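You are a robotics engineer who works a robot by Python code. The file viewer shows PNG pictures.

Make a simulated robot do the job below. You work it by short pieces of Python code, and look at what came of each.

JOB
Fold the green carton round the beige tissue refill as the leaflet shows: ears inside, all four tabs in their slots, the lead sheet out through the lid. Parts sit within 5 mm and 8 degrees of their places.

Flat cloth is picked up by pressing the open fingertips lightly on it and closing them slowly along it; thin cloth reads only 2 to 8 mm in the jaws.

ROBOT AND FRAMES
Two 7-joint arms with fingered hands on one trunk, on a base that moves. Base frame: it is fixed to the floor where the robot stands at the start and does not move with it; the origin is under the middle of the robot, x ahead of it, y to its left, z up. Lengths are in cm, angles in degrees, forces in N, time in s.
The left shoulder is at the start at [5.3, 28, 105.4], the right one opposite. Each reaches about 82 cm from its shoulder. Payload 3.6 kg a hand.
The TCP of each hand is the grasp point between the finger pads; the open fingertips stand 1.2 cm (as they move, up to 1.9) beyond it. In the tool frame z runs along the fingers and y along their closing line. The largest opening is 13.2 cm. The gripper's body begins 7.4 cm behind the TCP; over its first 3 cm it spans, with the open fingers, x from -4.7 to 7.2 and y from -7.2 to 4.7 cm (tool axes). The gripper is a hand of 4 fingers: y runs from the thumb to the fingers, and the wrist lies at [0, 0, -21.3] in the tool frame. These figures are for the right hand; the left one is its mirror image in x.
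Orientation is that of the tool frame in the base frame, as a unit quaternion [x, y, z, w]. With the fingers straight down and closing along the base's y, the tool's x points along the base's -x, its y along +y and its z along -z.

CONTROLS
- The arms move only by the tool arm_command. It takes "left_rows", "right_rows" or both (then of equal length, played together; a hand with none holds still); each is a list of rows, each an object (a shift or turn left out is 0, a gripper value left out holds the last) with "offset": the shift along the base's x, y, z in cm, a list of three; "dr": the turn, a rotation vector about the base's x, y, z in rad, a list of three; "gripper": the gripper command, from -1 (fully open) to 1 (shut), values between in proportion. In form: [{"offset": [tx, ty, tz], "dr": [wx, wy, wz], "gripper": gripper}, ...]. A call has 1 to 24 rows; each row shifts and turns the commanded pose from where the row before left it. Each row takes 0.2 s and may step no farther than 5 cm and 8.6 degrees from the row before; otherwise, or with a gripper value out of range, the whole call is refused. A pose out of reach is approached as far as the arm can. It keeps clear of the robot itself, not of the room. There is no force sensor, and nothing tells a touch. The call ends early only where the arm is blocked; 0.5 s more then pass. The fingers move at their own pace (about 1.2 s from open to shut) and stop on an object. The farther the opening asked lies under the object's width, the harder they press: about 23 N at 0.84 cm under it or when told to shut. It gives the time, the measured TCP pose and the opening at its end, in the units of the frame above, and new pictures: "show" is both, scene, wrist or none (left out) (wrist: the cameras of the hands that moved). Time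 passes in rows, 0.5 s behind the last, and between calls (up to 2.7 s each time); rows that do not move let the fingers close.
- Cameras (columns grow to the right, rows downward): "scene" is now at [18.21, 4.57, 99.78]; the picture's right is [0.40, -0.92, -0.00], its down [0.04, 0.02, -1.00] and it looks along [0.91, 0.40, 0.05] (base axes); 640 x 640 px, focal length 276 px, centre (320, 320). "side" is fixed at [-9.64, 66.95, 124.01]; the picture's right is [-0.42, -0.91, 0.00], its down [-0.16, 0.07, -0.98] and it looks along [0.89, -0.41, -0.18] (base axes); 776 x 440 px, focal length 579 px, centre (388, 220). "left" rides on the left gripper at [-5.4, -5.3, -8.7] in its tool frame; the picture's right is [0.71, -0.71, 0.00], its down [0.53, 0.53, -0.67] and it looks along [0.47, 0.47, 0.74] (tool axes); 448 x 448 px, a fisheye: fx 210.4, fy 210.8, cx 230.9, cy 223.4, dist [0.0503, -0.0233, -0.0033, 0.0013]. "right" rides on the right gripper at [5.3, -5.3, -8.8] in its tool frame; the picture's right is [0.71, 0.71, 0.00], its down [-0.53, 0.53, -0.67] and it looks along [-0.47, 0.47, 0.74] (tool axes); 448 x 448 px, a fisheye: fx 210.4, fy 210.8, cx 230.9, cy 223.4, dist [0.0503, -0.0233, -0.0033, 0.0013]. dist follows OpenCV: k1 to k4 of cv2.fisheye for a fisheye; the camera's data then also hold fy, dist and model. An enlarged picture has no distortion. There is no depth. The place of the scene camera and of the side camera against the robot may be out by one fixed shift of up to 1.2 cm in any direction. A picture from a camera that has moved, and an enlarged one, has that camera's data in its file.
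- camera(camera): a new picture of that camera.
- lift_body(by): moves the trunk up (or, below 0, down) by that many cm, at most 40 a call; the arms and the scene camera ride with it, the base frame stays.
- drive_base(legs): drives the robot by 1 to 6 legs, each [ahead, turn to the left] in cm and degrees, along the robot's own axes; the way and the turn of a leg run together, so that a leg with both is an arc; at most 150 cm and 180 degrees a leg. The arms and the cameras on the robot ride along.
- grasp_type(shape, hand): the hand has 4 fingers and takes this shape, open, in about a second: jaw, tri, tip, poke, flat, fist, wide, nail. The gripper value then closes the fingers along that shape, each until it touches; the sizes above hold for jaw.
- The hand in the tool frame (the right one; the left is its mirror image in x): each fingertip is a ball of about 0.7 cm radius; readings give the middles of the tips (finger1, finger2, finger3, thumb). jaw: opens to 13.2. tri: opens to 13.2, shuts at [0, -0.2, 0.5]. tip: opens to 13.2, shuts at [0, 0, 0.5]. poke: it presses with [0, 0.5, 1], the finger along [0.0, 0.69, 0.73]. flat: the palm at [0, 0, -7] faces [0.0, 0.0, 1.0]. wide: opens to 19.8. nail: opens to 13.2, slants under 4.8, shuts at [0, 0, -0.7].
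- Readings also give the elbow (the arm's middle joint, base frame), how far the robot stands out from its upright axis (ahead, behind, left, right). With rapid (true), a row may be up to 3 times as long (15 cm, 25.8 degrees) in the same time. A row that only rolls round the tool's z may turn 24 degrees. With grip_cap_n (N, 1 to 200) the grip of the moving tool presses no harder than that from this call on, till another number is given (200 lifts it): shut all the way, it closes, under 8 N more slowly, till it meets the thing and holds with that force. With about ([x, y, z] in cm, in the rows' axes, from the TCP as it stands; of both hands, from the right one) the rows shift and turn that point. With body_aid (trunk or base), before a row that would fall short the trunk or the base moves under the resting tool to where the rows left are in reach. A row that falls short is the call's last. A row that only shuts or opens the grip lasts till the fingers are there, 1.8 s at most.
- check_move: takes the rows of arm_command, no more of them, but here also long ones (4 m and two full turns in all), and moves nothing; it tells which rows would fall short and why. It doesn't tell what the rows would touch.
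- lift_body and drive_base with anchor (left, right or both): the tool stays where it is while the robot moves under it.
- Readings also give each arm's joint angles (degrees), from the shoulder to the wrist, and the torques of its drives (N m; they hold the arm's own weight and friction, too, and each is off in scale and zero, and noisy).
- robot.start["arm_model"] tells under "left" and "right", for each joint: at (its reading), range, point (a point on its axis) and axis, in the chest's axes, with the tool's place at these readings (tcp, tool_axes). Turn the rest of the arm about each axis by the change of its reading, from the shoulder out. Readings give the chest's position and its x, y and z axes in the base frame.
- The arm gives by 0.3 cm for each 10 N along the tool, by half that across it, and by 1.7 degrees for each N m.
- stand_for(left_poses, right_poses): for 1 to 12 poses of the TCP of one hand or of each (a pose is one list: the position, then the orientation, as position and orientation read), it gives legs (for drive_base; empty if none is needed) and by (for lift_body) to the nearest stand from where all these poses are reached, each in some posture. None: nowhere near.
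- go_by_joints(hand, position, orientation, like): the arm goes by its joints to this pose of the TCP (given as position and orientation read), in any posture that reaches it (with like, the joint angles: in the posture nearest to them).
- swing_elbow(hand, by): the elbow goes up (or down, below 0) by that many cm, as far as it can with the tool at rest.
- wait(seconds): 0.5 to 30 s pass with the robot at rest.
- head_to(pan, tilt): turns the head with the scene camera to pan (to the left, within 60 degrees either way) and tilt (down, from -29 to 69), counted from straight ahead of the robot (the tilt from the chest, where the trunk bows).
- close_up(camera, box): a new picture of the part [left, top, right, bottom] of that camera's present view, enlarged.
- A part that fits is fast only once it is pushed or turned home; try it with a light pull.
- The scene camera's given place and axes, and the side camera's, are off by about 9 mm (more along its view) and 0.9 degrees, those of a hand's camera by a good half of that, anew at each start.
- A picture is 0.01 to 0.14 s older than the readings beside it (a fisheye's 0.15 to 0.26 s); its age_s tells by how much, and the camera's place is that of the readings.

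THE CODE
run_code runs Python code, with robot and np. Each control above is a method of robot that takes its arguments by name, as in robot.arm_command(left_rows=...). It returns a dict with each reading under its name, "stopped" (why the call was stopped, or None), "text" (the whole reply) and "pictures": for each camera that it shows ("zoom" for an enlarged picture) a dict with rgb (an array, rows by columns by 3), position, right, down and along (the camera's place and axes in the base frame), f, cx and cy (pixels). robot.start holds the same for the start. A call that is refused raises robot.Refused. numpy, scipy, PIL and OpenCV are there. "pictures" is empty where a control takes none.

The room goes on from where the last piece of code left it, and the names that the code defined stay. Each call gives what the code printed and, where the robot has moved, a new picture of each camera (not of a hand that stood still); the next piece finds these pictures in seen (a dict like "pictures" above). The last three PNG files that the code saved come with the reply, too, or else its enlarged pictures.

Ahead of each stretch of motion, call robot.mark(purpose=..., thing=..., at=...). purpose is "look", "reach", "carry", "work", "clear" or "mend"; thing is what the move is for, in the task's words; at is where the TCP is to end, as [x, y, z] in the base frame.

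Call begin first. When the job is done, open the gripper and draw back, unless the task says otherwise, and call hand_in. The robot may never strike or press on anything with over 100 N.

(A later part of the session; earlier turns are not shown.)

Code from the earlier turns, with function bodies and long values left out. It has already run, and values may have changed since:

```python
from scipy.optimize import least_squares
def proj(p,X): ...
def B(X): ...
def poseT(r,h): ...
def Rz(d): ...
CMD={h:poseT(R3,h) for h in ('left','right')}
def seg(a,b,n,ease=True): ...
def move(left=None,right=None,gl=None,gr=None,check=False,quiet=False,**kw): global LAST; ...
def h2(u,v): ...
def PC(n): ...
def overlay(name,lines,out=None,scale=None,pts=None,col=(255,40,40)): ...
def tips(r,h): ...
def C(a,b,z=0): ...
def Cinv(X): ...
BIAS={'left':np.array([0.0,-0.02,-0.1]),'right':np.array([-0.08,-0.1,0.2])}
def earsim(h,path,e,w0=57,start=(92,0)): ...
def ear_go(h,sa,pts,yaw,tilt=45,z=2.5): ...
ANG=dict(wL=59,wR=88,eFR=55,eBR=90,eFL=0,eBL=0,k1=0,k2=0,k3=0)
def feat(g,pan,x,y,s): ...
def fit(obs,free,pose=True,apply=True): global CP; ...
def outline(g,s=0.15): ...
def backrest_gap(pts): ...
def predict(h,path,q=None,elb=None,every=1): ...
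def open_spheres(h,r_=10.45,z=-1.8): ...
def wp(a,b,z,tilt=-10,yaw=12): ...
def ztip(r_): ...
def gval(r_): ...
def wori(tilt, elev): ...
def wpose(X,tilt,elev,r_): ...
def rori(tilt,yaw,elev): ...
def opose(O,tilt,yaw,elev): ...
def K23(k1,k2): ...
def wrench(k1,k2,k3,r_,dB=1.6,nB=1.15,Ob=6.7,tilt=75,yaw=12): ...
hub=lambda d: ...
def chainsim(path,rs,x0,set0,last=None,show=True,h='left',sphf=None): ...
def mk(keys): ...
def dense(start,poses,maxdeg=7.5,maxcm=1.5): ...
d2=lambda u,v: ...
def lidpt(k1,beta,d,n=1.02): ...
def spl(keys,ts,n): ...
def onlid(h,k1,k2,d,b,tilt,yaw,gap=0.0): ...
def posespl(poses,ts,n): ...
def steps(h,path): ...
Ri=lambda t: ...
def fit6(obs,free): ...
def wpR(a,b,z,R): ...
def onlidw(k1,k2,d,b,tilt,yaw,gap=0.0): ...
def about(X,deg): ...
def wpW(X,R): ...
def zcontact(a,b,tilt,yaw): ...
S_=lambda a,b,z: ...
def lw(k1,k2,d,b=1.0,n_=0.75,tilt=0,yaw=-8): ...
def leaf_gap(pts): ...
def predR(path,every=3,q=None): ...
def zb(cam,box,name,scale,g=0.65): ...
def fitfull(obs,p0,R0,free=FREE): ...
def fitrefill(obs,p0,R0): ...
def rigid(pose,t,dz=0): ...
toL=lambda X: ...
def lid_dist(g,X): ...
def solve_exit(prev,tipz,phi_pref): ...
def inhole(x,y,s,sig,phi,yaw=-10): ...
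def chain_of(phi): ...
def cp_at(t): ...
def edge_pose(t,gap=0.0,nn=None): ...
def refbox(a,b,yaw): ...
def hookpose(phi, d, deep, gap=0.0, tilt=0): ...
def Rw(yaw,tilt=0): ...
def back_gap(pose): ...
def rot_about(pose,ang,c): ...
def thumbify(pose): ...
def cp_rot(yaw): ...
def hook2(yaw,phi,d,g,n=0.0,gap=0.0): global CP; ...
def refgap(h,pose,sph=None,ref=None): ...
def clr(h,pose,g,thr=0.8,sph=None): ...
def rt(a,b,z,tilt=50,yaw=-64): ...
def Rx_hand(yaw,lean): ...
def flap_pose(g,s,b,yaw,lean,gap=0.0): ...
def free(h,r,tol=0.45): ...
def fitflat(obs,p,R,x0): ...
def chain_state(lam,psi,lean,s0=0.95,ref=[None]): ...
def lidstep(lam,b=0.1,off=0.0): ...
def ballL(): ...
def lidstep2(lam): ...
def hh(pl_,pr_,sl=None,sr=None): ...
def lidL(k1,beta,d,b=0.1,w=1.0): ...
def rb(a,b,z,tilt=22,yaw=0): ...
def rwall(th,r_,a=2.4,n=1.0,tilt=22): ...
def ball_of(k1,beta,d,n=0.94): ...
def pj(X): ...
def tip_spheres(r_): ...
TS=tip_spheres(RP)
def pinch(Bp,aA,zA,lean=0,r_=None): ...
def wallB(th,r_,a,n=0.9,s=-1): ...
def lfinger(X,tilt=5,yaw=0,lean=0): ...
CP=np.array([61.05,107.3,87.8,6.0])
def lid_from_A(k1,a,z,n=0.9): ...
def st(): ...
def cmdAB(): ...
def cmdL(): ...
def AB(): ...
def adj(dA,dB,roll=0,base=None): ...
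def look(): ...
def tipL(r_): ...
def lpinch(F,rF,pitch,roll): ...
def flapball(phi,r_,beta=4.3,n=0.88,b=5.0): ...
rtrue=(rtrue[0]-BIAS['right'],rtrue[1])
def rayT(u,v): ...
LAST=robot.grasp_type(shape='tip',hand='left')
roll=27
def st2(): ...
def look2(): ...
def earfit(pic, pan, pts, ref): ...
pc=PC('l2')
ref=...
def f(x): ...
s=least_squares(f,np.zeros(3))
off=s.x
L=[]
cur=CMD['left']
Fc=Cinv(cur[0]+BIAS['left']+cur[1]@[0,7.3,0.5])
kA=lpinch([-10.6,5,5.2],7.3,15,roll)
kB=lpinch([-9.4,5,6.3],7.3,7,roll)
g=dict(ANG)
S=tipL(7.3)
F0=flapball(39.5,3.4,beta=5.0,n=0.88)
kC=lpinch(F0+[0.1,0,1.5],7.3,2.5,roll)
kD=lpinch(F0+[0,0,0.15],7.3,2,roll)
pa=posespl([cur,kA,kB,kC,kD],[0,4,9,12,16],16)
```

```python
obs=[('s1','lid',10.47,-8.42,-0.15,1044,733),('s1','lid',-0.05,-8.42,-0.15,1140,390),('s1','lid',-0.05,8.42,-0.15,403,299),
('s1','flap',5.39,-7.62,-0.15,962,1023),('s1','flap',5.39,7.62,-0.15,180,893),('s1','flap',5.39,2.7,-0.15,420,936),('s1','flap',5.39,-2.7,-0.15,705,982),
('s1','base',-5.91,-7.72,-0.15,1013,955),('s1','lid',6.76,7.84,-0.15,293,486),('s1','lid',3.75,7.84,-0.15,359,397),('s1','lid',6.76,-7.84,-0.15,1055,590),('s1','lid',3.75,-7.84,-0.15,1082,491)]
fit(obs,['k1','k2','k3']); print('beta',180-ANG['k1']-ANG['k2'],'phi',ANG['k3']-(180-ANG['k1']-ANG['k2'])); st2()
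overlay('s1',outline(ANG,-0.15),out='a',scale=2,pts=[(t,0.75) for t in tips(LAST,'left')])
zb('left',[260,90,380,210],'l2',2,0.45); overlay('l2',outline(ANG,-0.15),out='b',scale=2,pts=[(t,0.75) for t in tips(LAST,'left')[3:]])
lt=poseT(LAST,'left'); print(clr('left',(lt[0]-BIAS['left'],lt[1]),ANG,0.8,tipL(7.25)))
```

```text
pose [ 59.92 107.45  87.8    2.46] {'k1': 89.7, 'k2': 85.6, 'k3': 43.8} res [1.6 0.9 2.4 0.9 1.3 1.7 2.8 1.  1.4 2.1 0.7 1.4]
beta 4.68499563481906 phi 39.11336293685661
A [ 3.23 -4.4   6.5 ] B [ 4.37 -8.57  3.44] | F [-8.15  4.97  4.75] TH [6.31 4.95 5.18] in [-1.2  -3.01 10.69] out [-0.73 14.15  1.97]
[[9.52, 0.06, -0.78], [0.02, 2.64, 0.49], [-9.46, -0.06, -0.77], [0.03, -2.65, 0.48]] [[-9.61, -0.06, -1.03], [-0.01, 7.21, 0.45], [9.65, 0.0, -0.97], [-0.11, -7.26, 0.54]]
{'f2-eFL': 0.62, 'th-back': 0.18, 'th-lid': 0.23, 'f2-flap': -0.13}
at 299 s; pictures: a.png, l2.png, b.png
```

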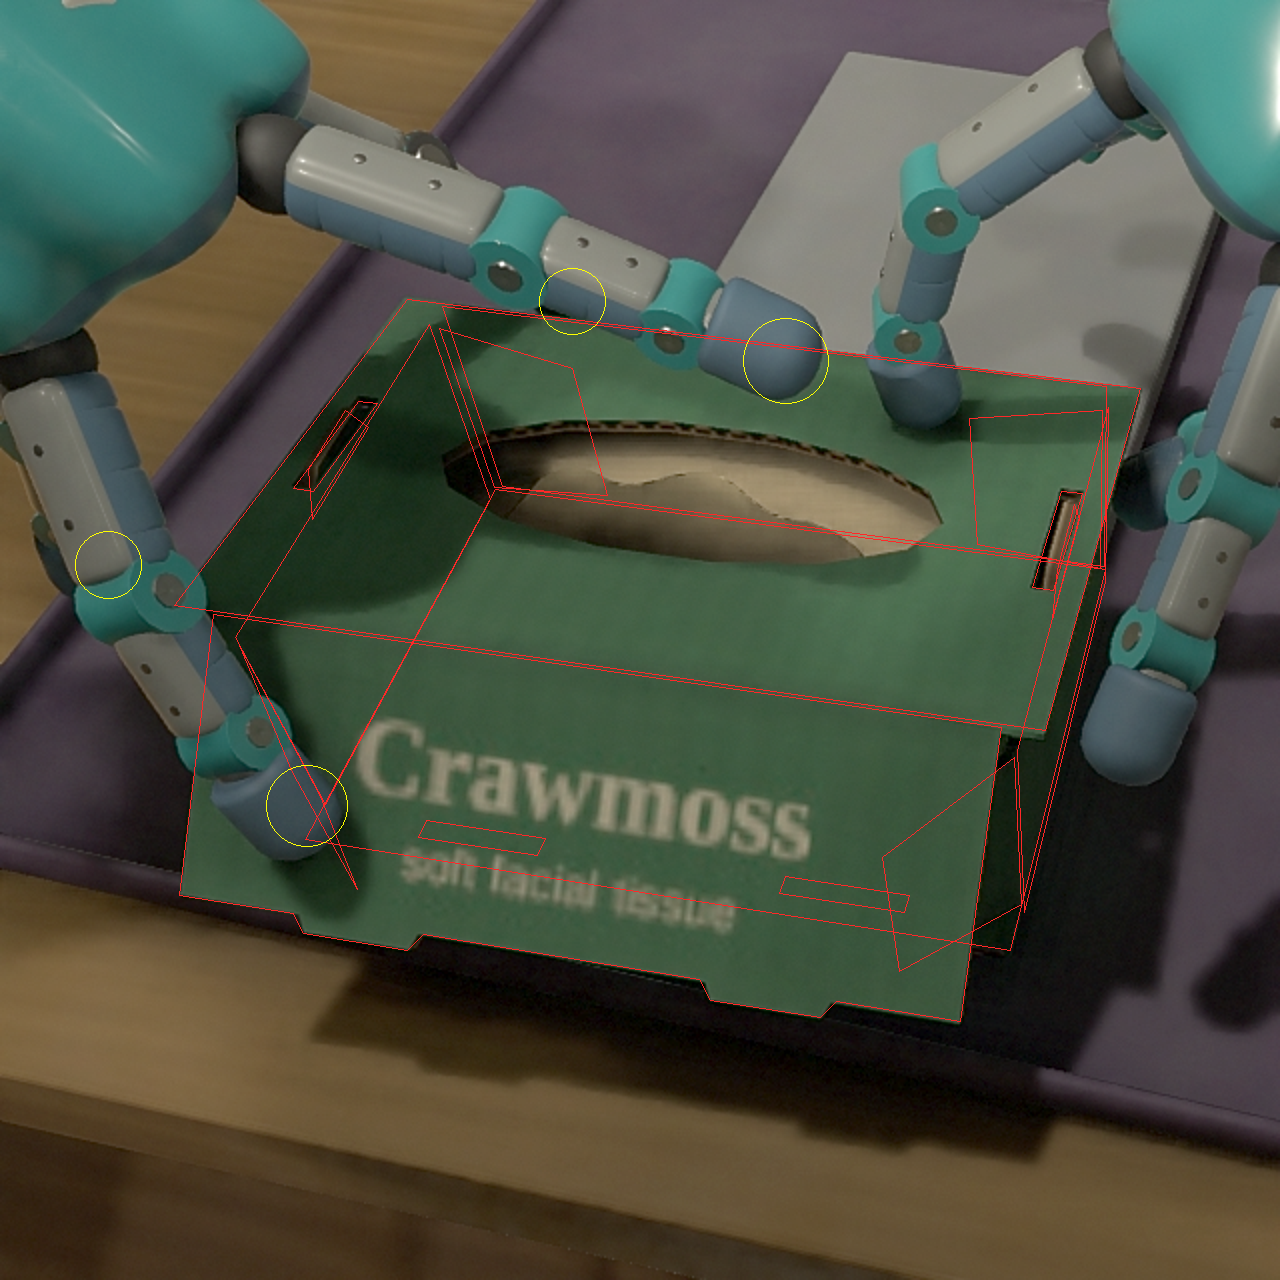

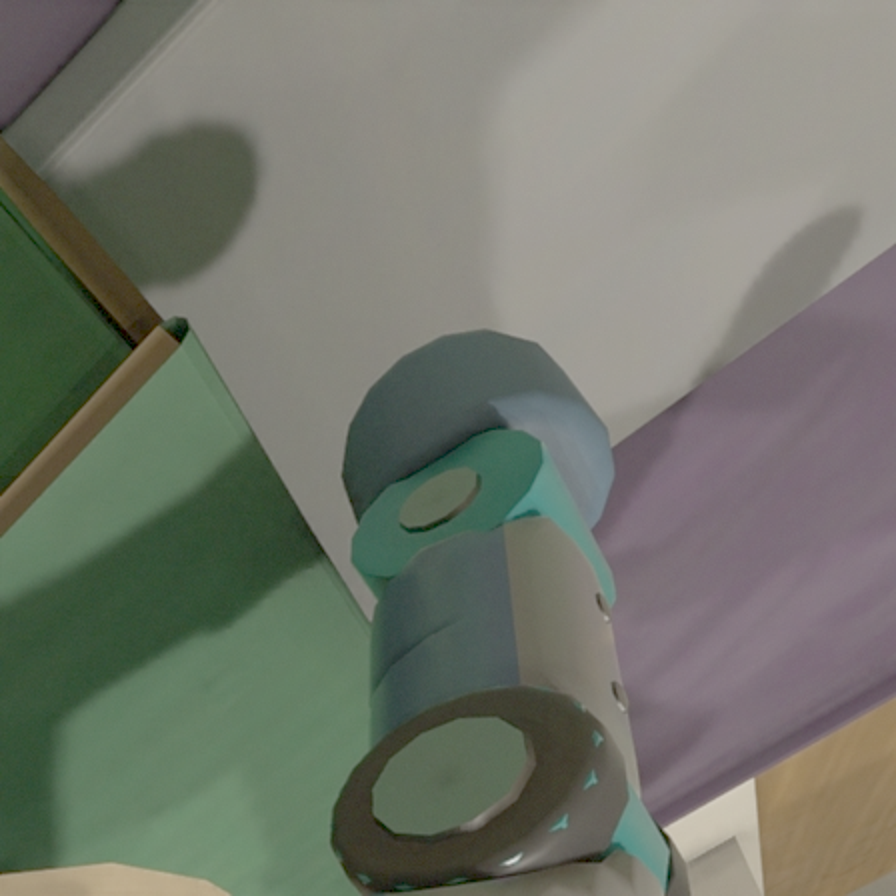

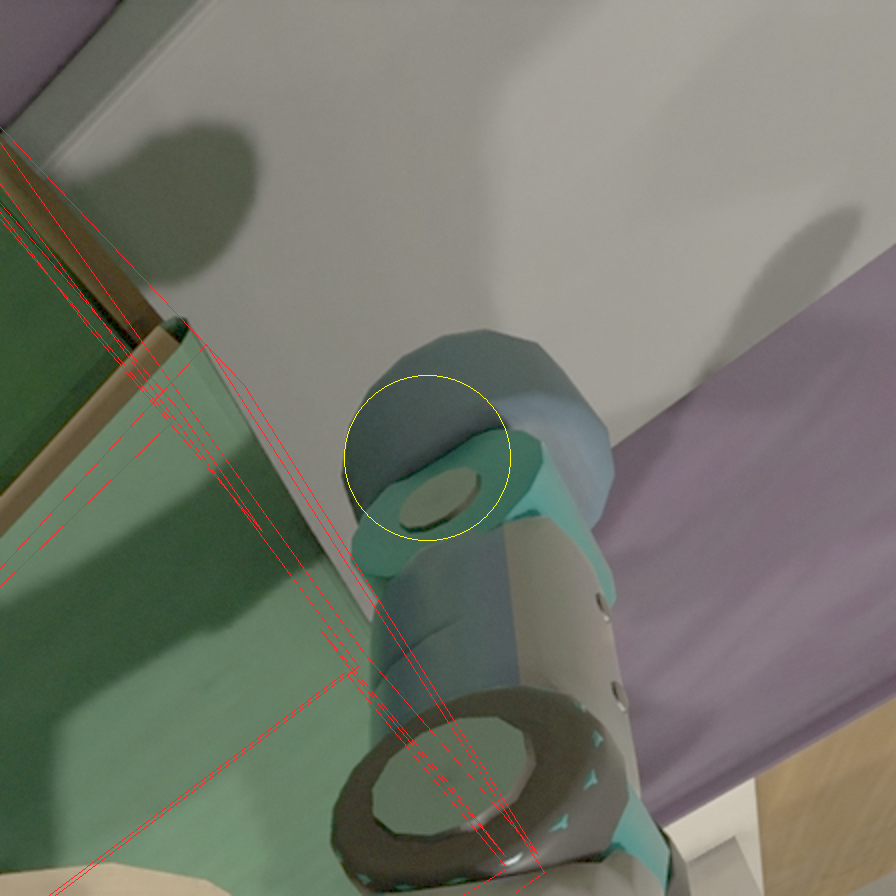

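```python
cur=CMD['left']; tgt=(cur[0]+Rz(CP[3])@[0.05,0,-0.05],cur[1])
gv=lambda w:1-2*w/13.2
pa=seg(cur,tgt,4)+[tgt]
robot.mark(purpose='work',thing='front flap of the carton (fold down over the front ears)',at=list(B(tgt[0])))
r=move(pa,None,gl=[gv(12.75),None,gv(12.3),None,None],grip_cap_n=7.5); st2(); look2()
```

```text
t 301.1 stopped None chest z 134.69
left [ 58.72 112.51  93.25] err [-0.09 -0.29 -0.03] [-0.04  0.17 -0.05] w 12.54 elbow [ 43.64 141.29 129.36] j [61.8, 57.7, -96.1, 101.2, -89.2, 31.9, 48.5]
right [ 64.07 100.86  93.1 ] err [ 0.17 -0.19  0.48] [0.7  0.28 0.16] w 4.13 elbow [ 52.91  71.38 128.39] j [80.9, 5.2, -116.9, 48.3, -20.9, 38.5, 92.6]
A [ 3.19 -4.42  6.43] B [ 4.33 -8.59  3.37] | F [-7.82  4.94  4.66] TH [5.79 4.88 5.2 ] in [-1.17 -2.43  9.36] out [-0.84 12.8   1.66]
[[9.52, 0.06, -0.78], [0.02, 2.64, 0.49], [-9.46, -0.06, -0.77], [0.03, -2.65, 0.48]] [[-8.57, 0.01, -0.12], [-0.08, 6.86, 0.6], [8.5, 0.03, -0.06], [-0.03, -6.76, 0.51]]
at 301 s; pictures: scene, left, side, s1.png, l1.png, r1.png
```

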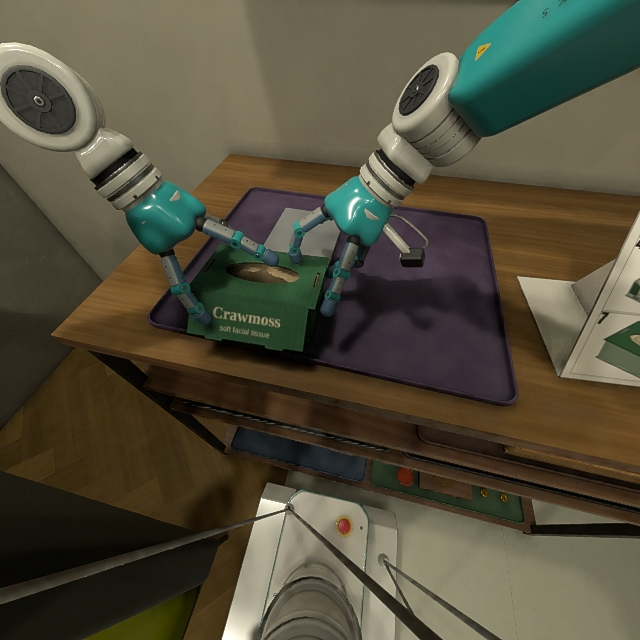

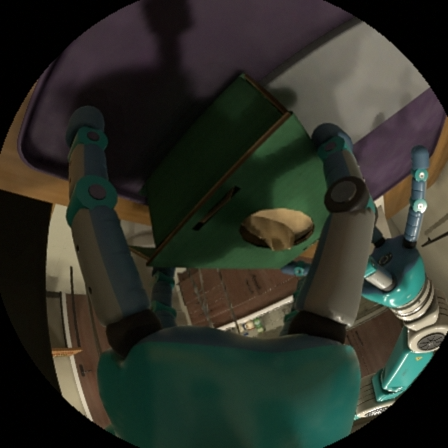

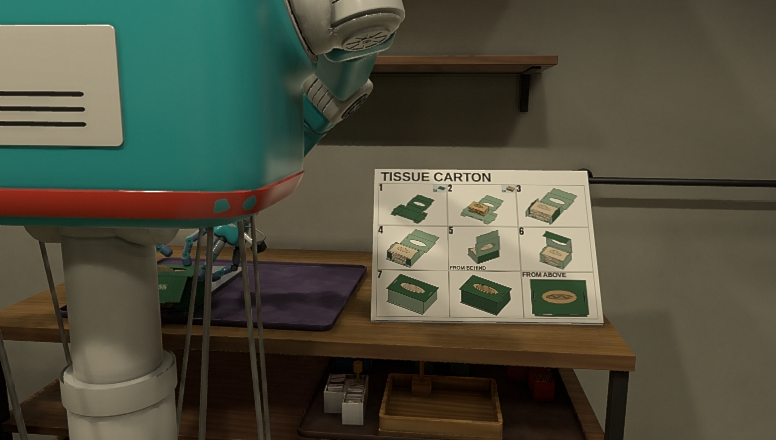

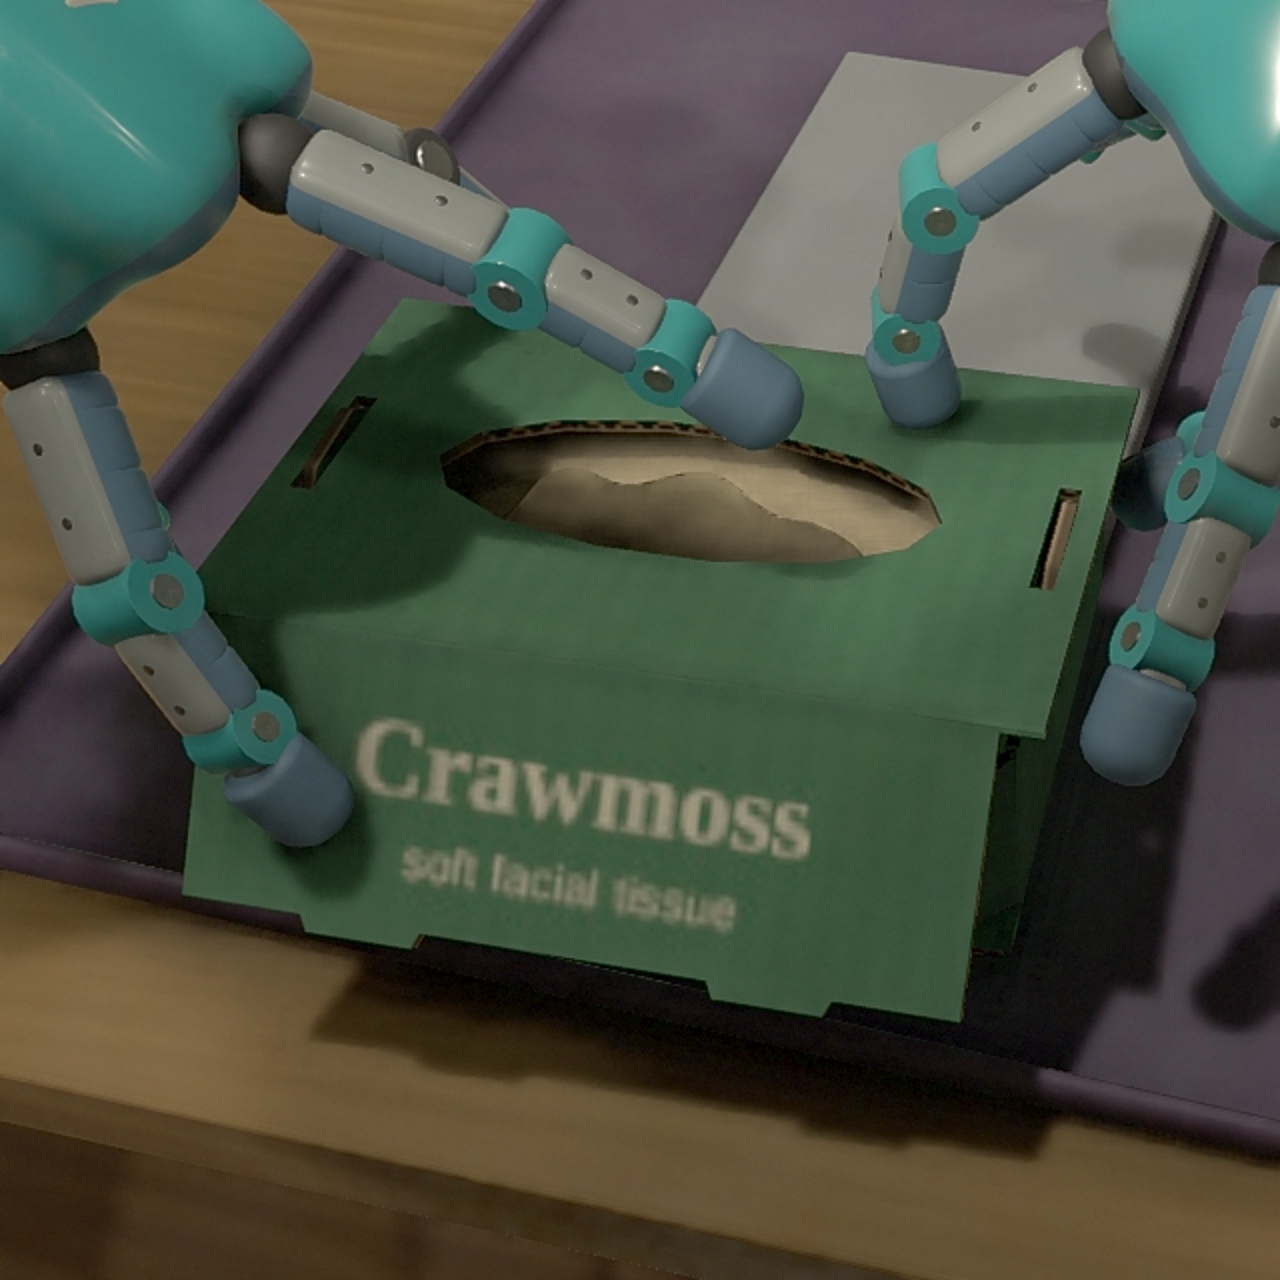

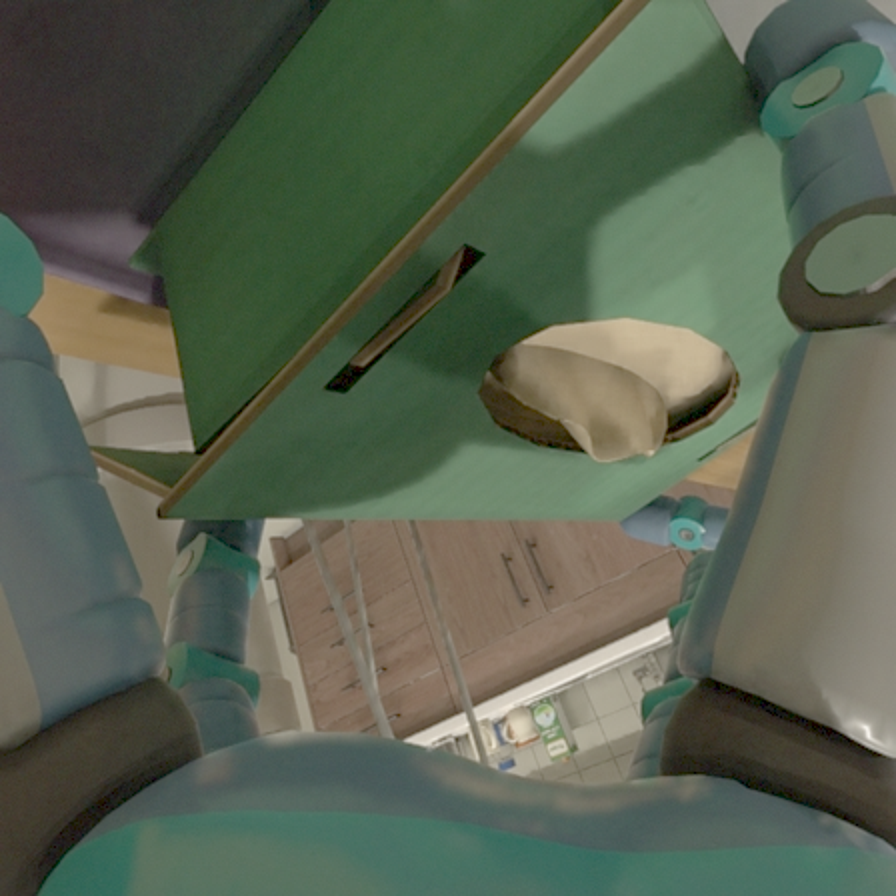

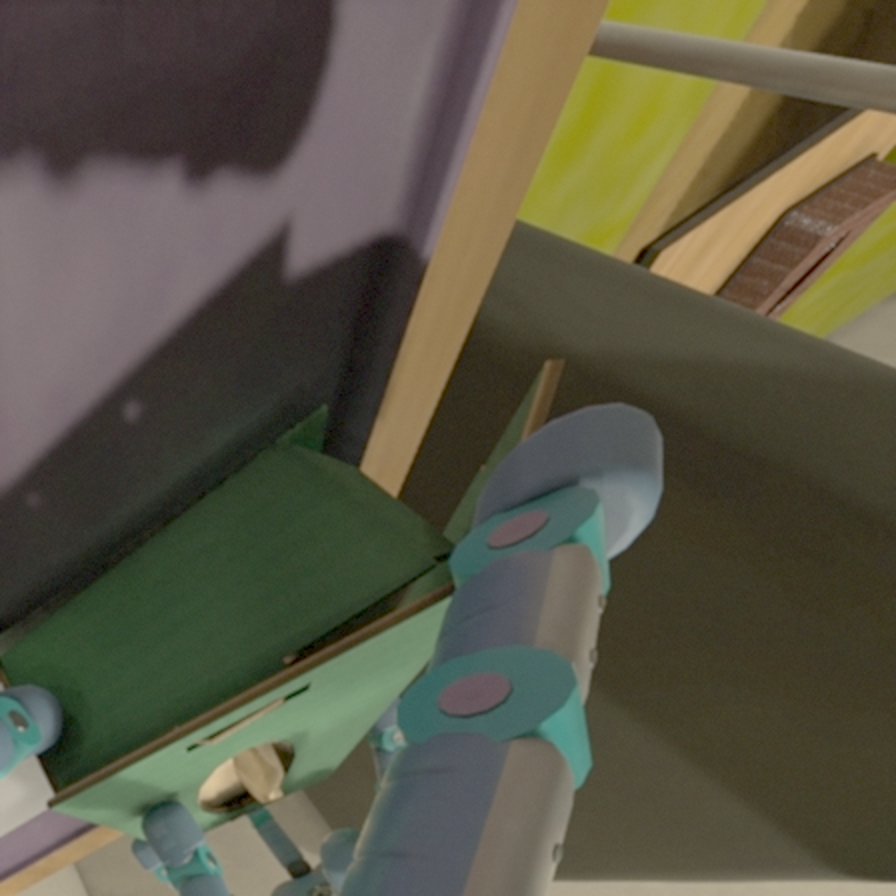

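```python
def ladj(dF,dT,dw=0):
    """shift the left pinch: dF, dT = (da,dz) of the commanded finger and thumb; span follows"""
    p,R=CMD['left']; h=LSP/2
    F=Cinv(p+BIAS['left']+R@[0,h,0.5])+[dF[0],0,dF[1]]; Tt=Cinv(p+BIAS['left']+R@[0,-h,0.5])+[dT[0],0,dT[1]]
    sp=np.hypot(*(Tt-F)[[0,2]]); pit=np.degrees(np.arctan2(Tt[2]-F[2],Tt[0]-F[0]))
    print('cmd F',F.round(2),'T',Tt.round(2),'span',round(sp,2),'pitch',round(pit,1))
    return lpinch(F,sp/2,pit,roll),sp
LSP=12.3+1.4
pl,sp=ladj((0.42,0.3),(0,0))
pc,pt,A2=adj((0.04,0.22),np.array([0,0,0.15]),0)
n=6
r=move(seg(CMD['left'],pl,n),seg(CMD['right'],pc,n),gl=[None,None,gv(sp-1.4),None,None,None]); LSP=sp; st2(); look2()
```

```text
cmd F [-7.38  5.    5.22] T [5.89 4.95 5.4 ] span 13.27 pitch 0.8
t 302.8 stopped None chest z 134.7
left [ 58.74 112.69  93.49] err [-0.29 -0.15  0.06] [-0.03  0.07 -0.14] w 12.51 elbow [ 44.03 141.47 129.45] j [61.9, 57.4, -95.4, 100.2, -86.5, 33.4, 46.5]
right [ 64.01 100.81  93.13] err [ 0.09 -0.21  0.33] [ 0.3   0.09 -0.19] w 4.37 elbow [ 52.95  71.49 127.92] j [80.5, 5.8, -116.5, 49.0, -20.7, 38.0, 92.3]
A [ 3.07 -4.22  6.6 ] B [ 4.36 -8.74  3.27] | F [-7.67  5.02  5.04] TH [5.59 4.97 5.24] in [-1.02 -1.62  8.67] out [-0.93 11.86  1.91]
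[[9.7, 0.04, -0.94], [0.04, 2.92, 0.55], [-9.46, -0.06, -0.77], [-0.06, -2.83, 0.49]] [[-7.58, 0.03, 0.38], [-0.01, 6.72, 0.63], [7.5, 0.01, 0.48], [0.02, -6.54, 0.6]]
at 303 s; pictures: scene, side, s1.png, l1.png, r1.png
```

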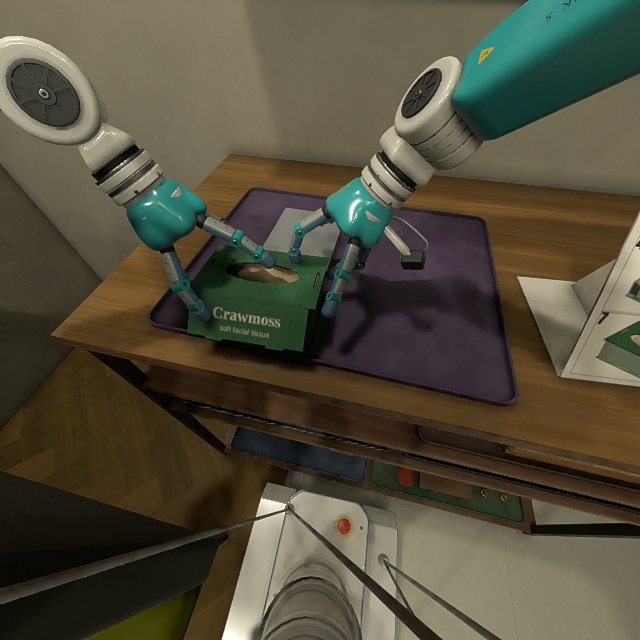

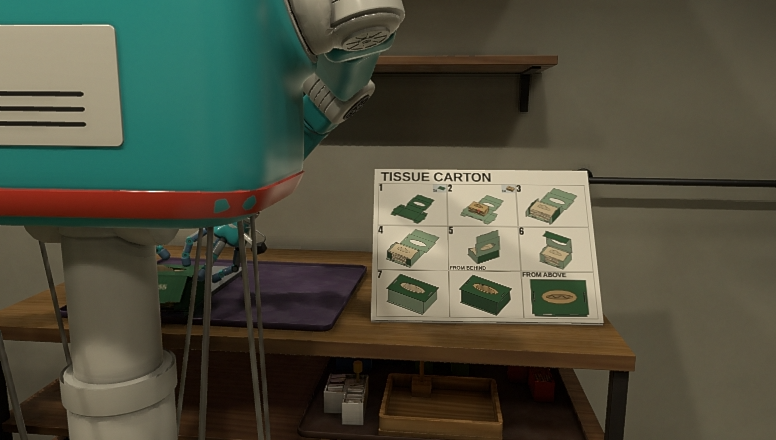

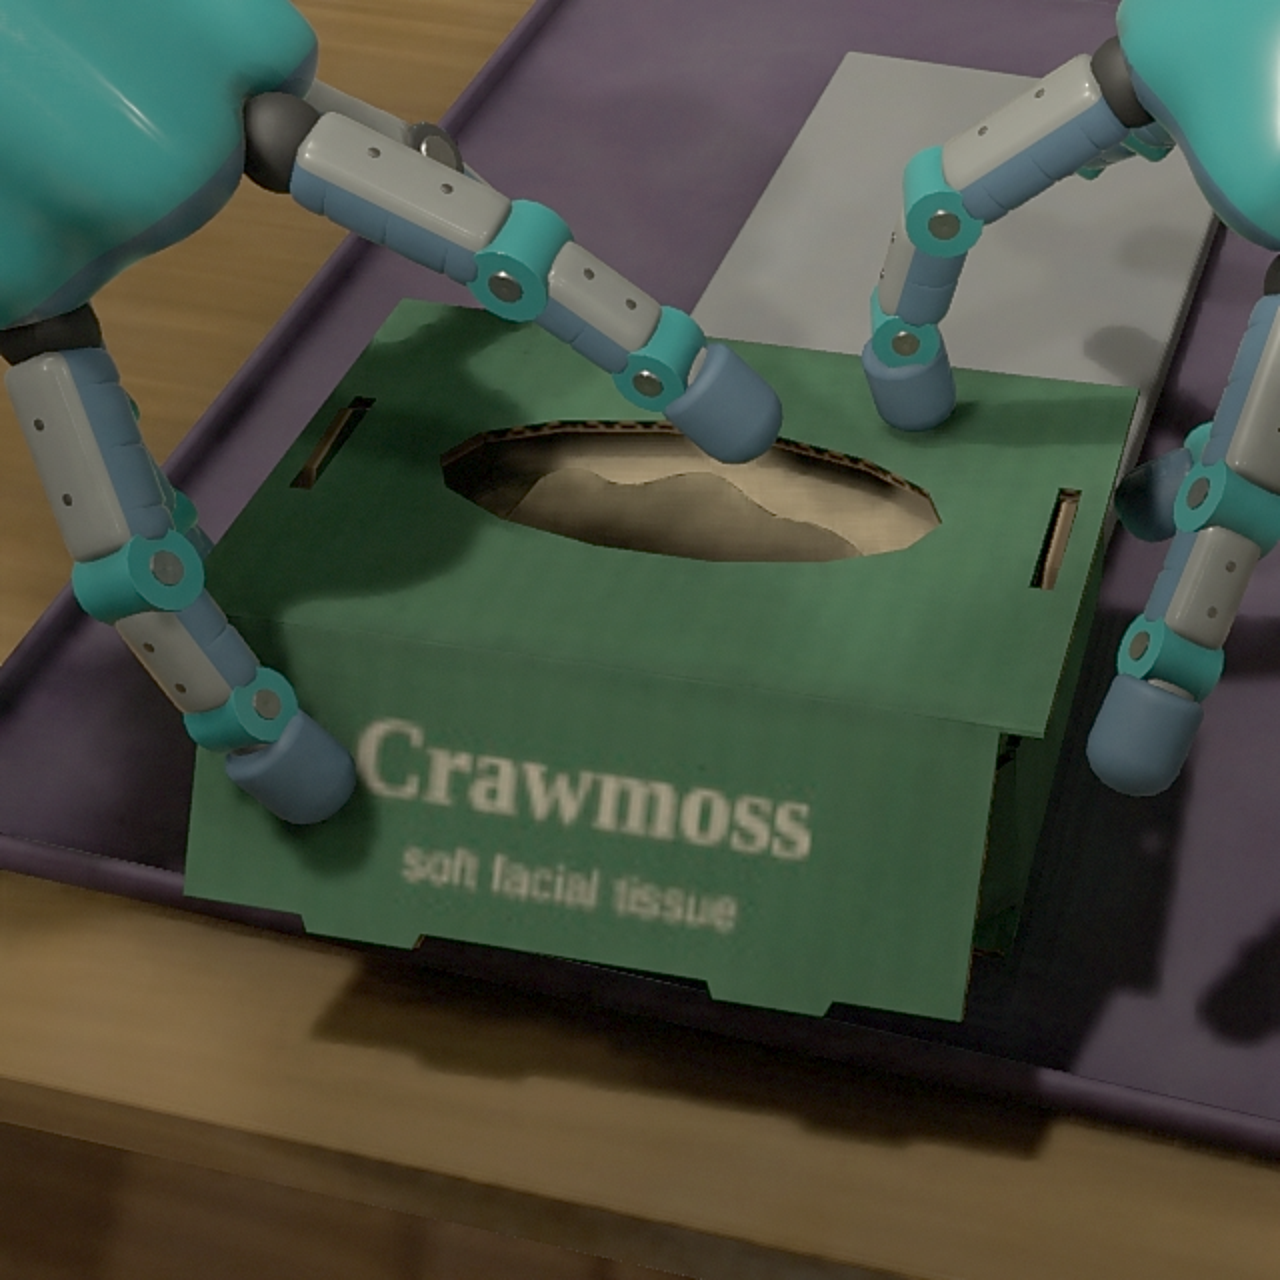

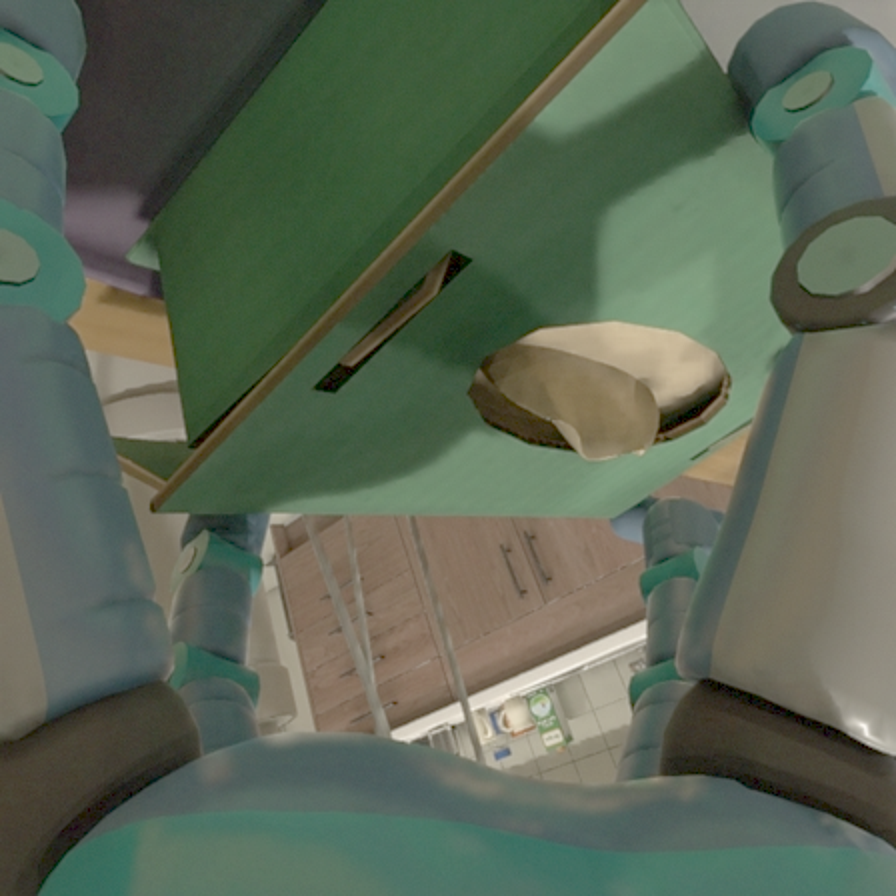

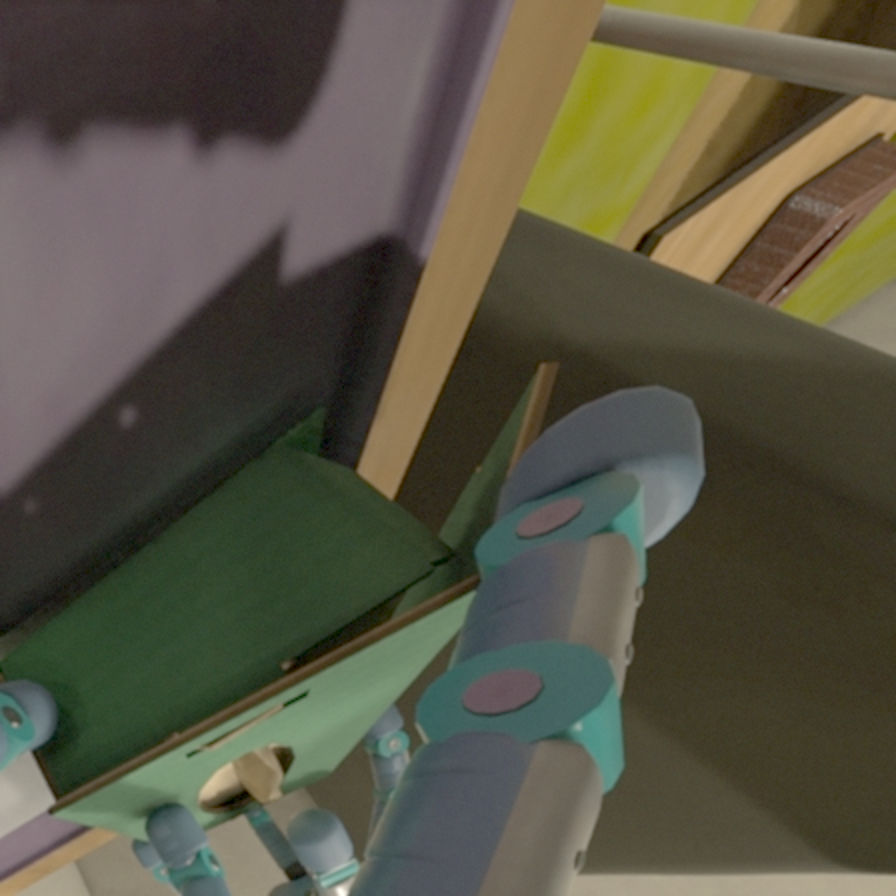

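```python
obs=[('s1','lid',10.47,-8.42,-0.15,1043,733),('s1','lid',-0.05,-8.42,-0.15,1139,390),('s1','lid',-0.05,8.42,-0.15,401,299),
('s1','flap',5.39,-7.62,-0.15,962,1021),('s1','flap',5.39,7.62,-0.15,184,893),('s1','flap',5.39,2.7,-0.15,422,935),('s1','flap',5.39,-2.7,-0.15,706,980),
('s1','base',-5.91,-7.72,-0.15,1013,955),('s1','lid',6.76,7.84,-0.15,291,487),('s1','lid',3.75,7.84,-0.15,357,397),('s1','lid',6.76,-7.84,-0.15,1054,590),('s1','lid',3.75,-7.84,-0.15,1081,490)]
fit(obs,['k1','k2','k3']); print('beta',180-ANG['k1']-ANG['k2'],'phi',ANG['k3']-(180-ANG['k1']-ANG['k2']))
zb('right',[310,105,385,180],'r2',2,0.4); overlay('r2',outline(ANG,0.15),out='a',scale=2)
zb('left',[110,200,190,280],'l2',2,0.4)
print(LAST['left_joint torques'],LAST['right_joint torques'])
```

```text
pose [ 59.92 107.48  87.8    2.51] {'k1': 89.8, 'k2': 85.4, 'k3': 45.7} res [1.9 0.9 2.6 0.5 1.1 2.1 2.3 1.5 0.9 2.2 0.7 1.8]
beta 4.77678946164373 phi 40.90346405861218
[11.76, 4.64, 3.91, 0.55, -0.2, -0.36, -0.02] [10.52, 2.16, 3.52, 0.27, -0.08, 0.1, -0.05]
at 303 s; pictures: r2.png, a.png, l2.png
```

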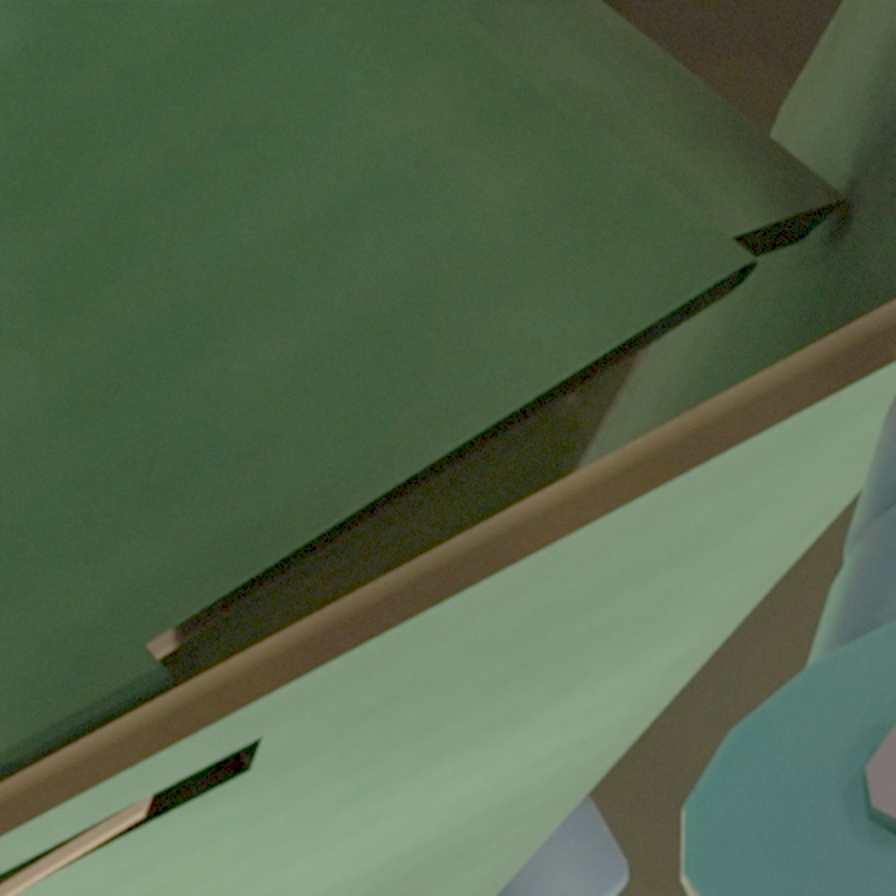

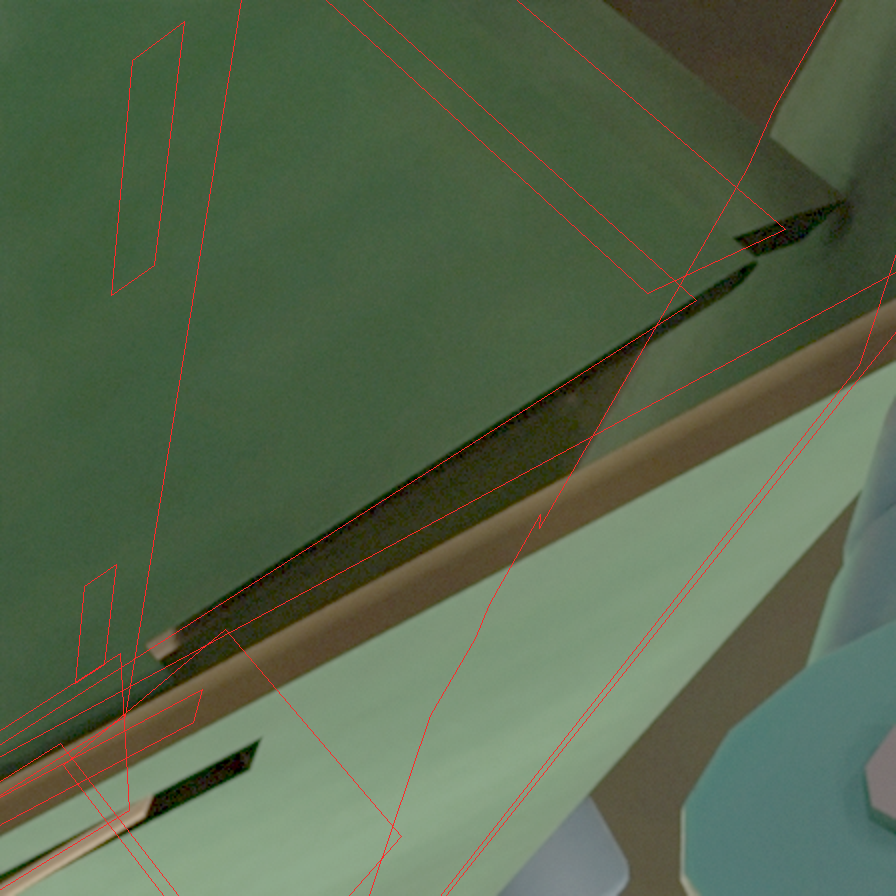

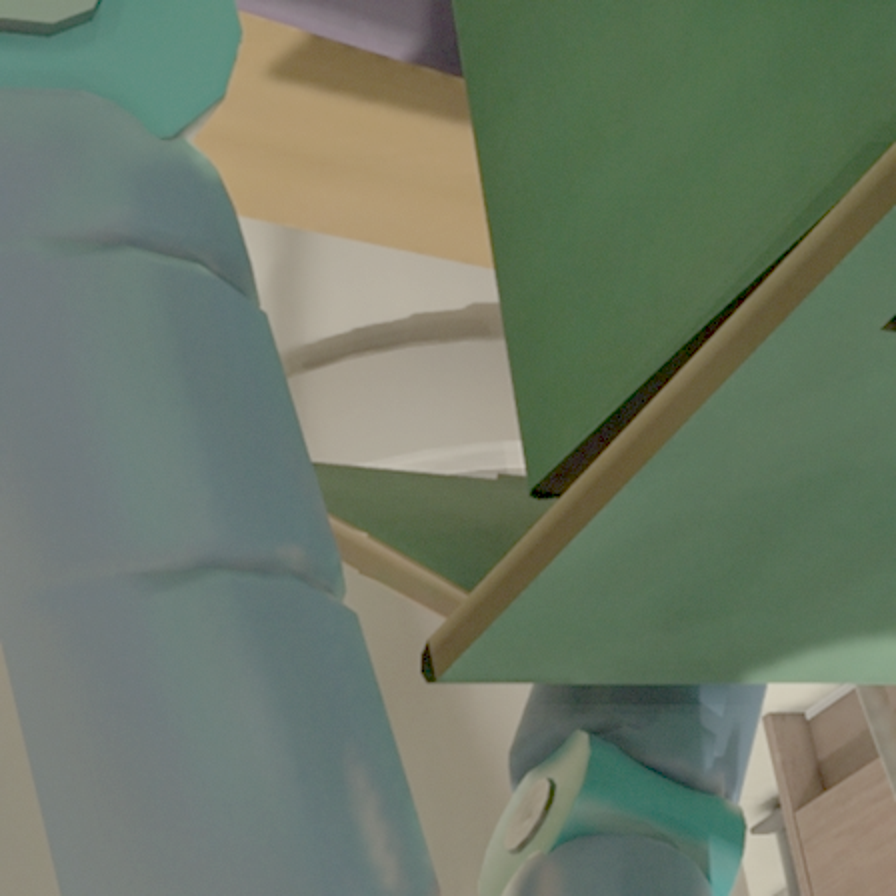

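```python
zb('right',[235,200,305,270],'r2',2,0.5)
zb('left',[280,110,350,180],'l2',2,0.45)
zb('scene',[180,295,240,355],'s4',2,0.5)
print(LAST['text'][-1300:])
```

```text
time_s: 302.8
left_position: [107.21, 68.22, 93.49]
left_orientation: [-0.502, 0.833, -0.126, -0.197]
left_grip_width: 12.51
left_shape: tip
left_fingertips: [[-7.58, 0.03, 0.38], [-0.01, 6.72, 0.63], [7.5, 0.01, 0.48], [0.02, -6.54, 0.6]]
left_joint angles: [61.9, 57.4, -95.4, 100.2, -86.5, 33.4, 46.5]
left_joint torques: [11.76, 4.64, 3.91, 0.55, -0.2, -0.36, -0.02]
left_elbow: [108.87, 100.5, 129.45]
right_position: [105.84, 55.3, 93.13]
right_orientation: [0.103, 0.946, 0.307, 0.026]
right_grip_width: 4.37
right_shape: tip
right_fingertips: [[9.7, 0.04, -0.94], [0.04, 2.92, 0.55], [-9.46, -0.06, -0.77], [-0.06, -2.83, 0.49]]
right_joint angles: [80.5, 5.8, -116.5, 49.0, -20.7, 38.0, 92.3]
right_joint torques: [10.52, 2.16, 3.52, 0.27, -0.08, 0.1, -0.05]
right_elbow: [81.6, 35.44, 127.92]
left joints allow a turn about the tool's z of: [220.0, -230.0]
right joints allow a turn about the tool's z of: [100.0, -280.0]
trunk travel left (down, up): [-62.5, 5.1]
robot x, y, heading: [62.41, 69.93, -28.6]
stands out: [55.6, 25.0, 56.3, 35.2]
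chest position: [62.45, 69.88, 134.7]
chest axes: [[0.8793, -0.4762, -0.0014], [0.4762, 0.8793, 0.0002], [0.0011, -0.0008, 1.0]]
head pan, tilt: [12.1, 52.0]
at 303 s; pictures: r2.png, l2.png, s4.png
```

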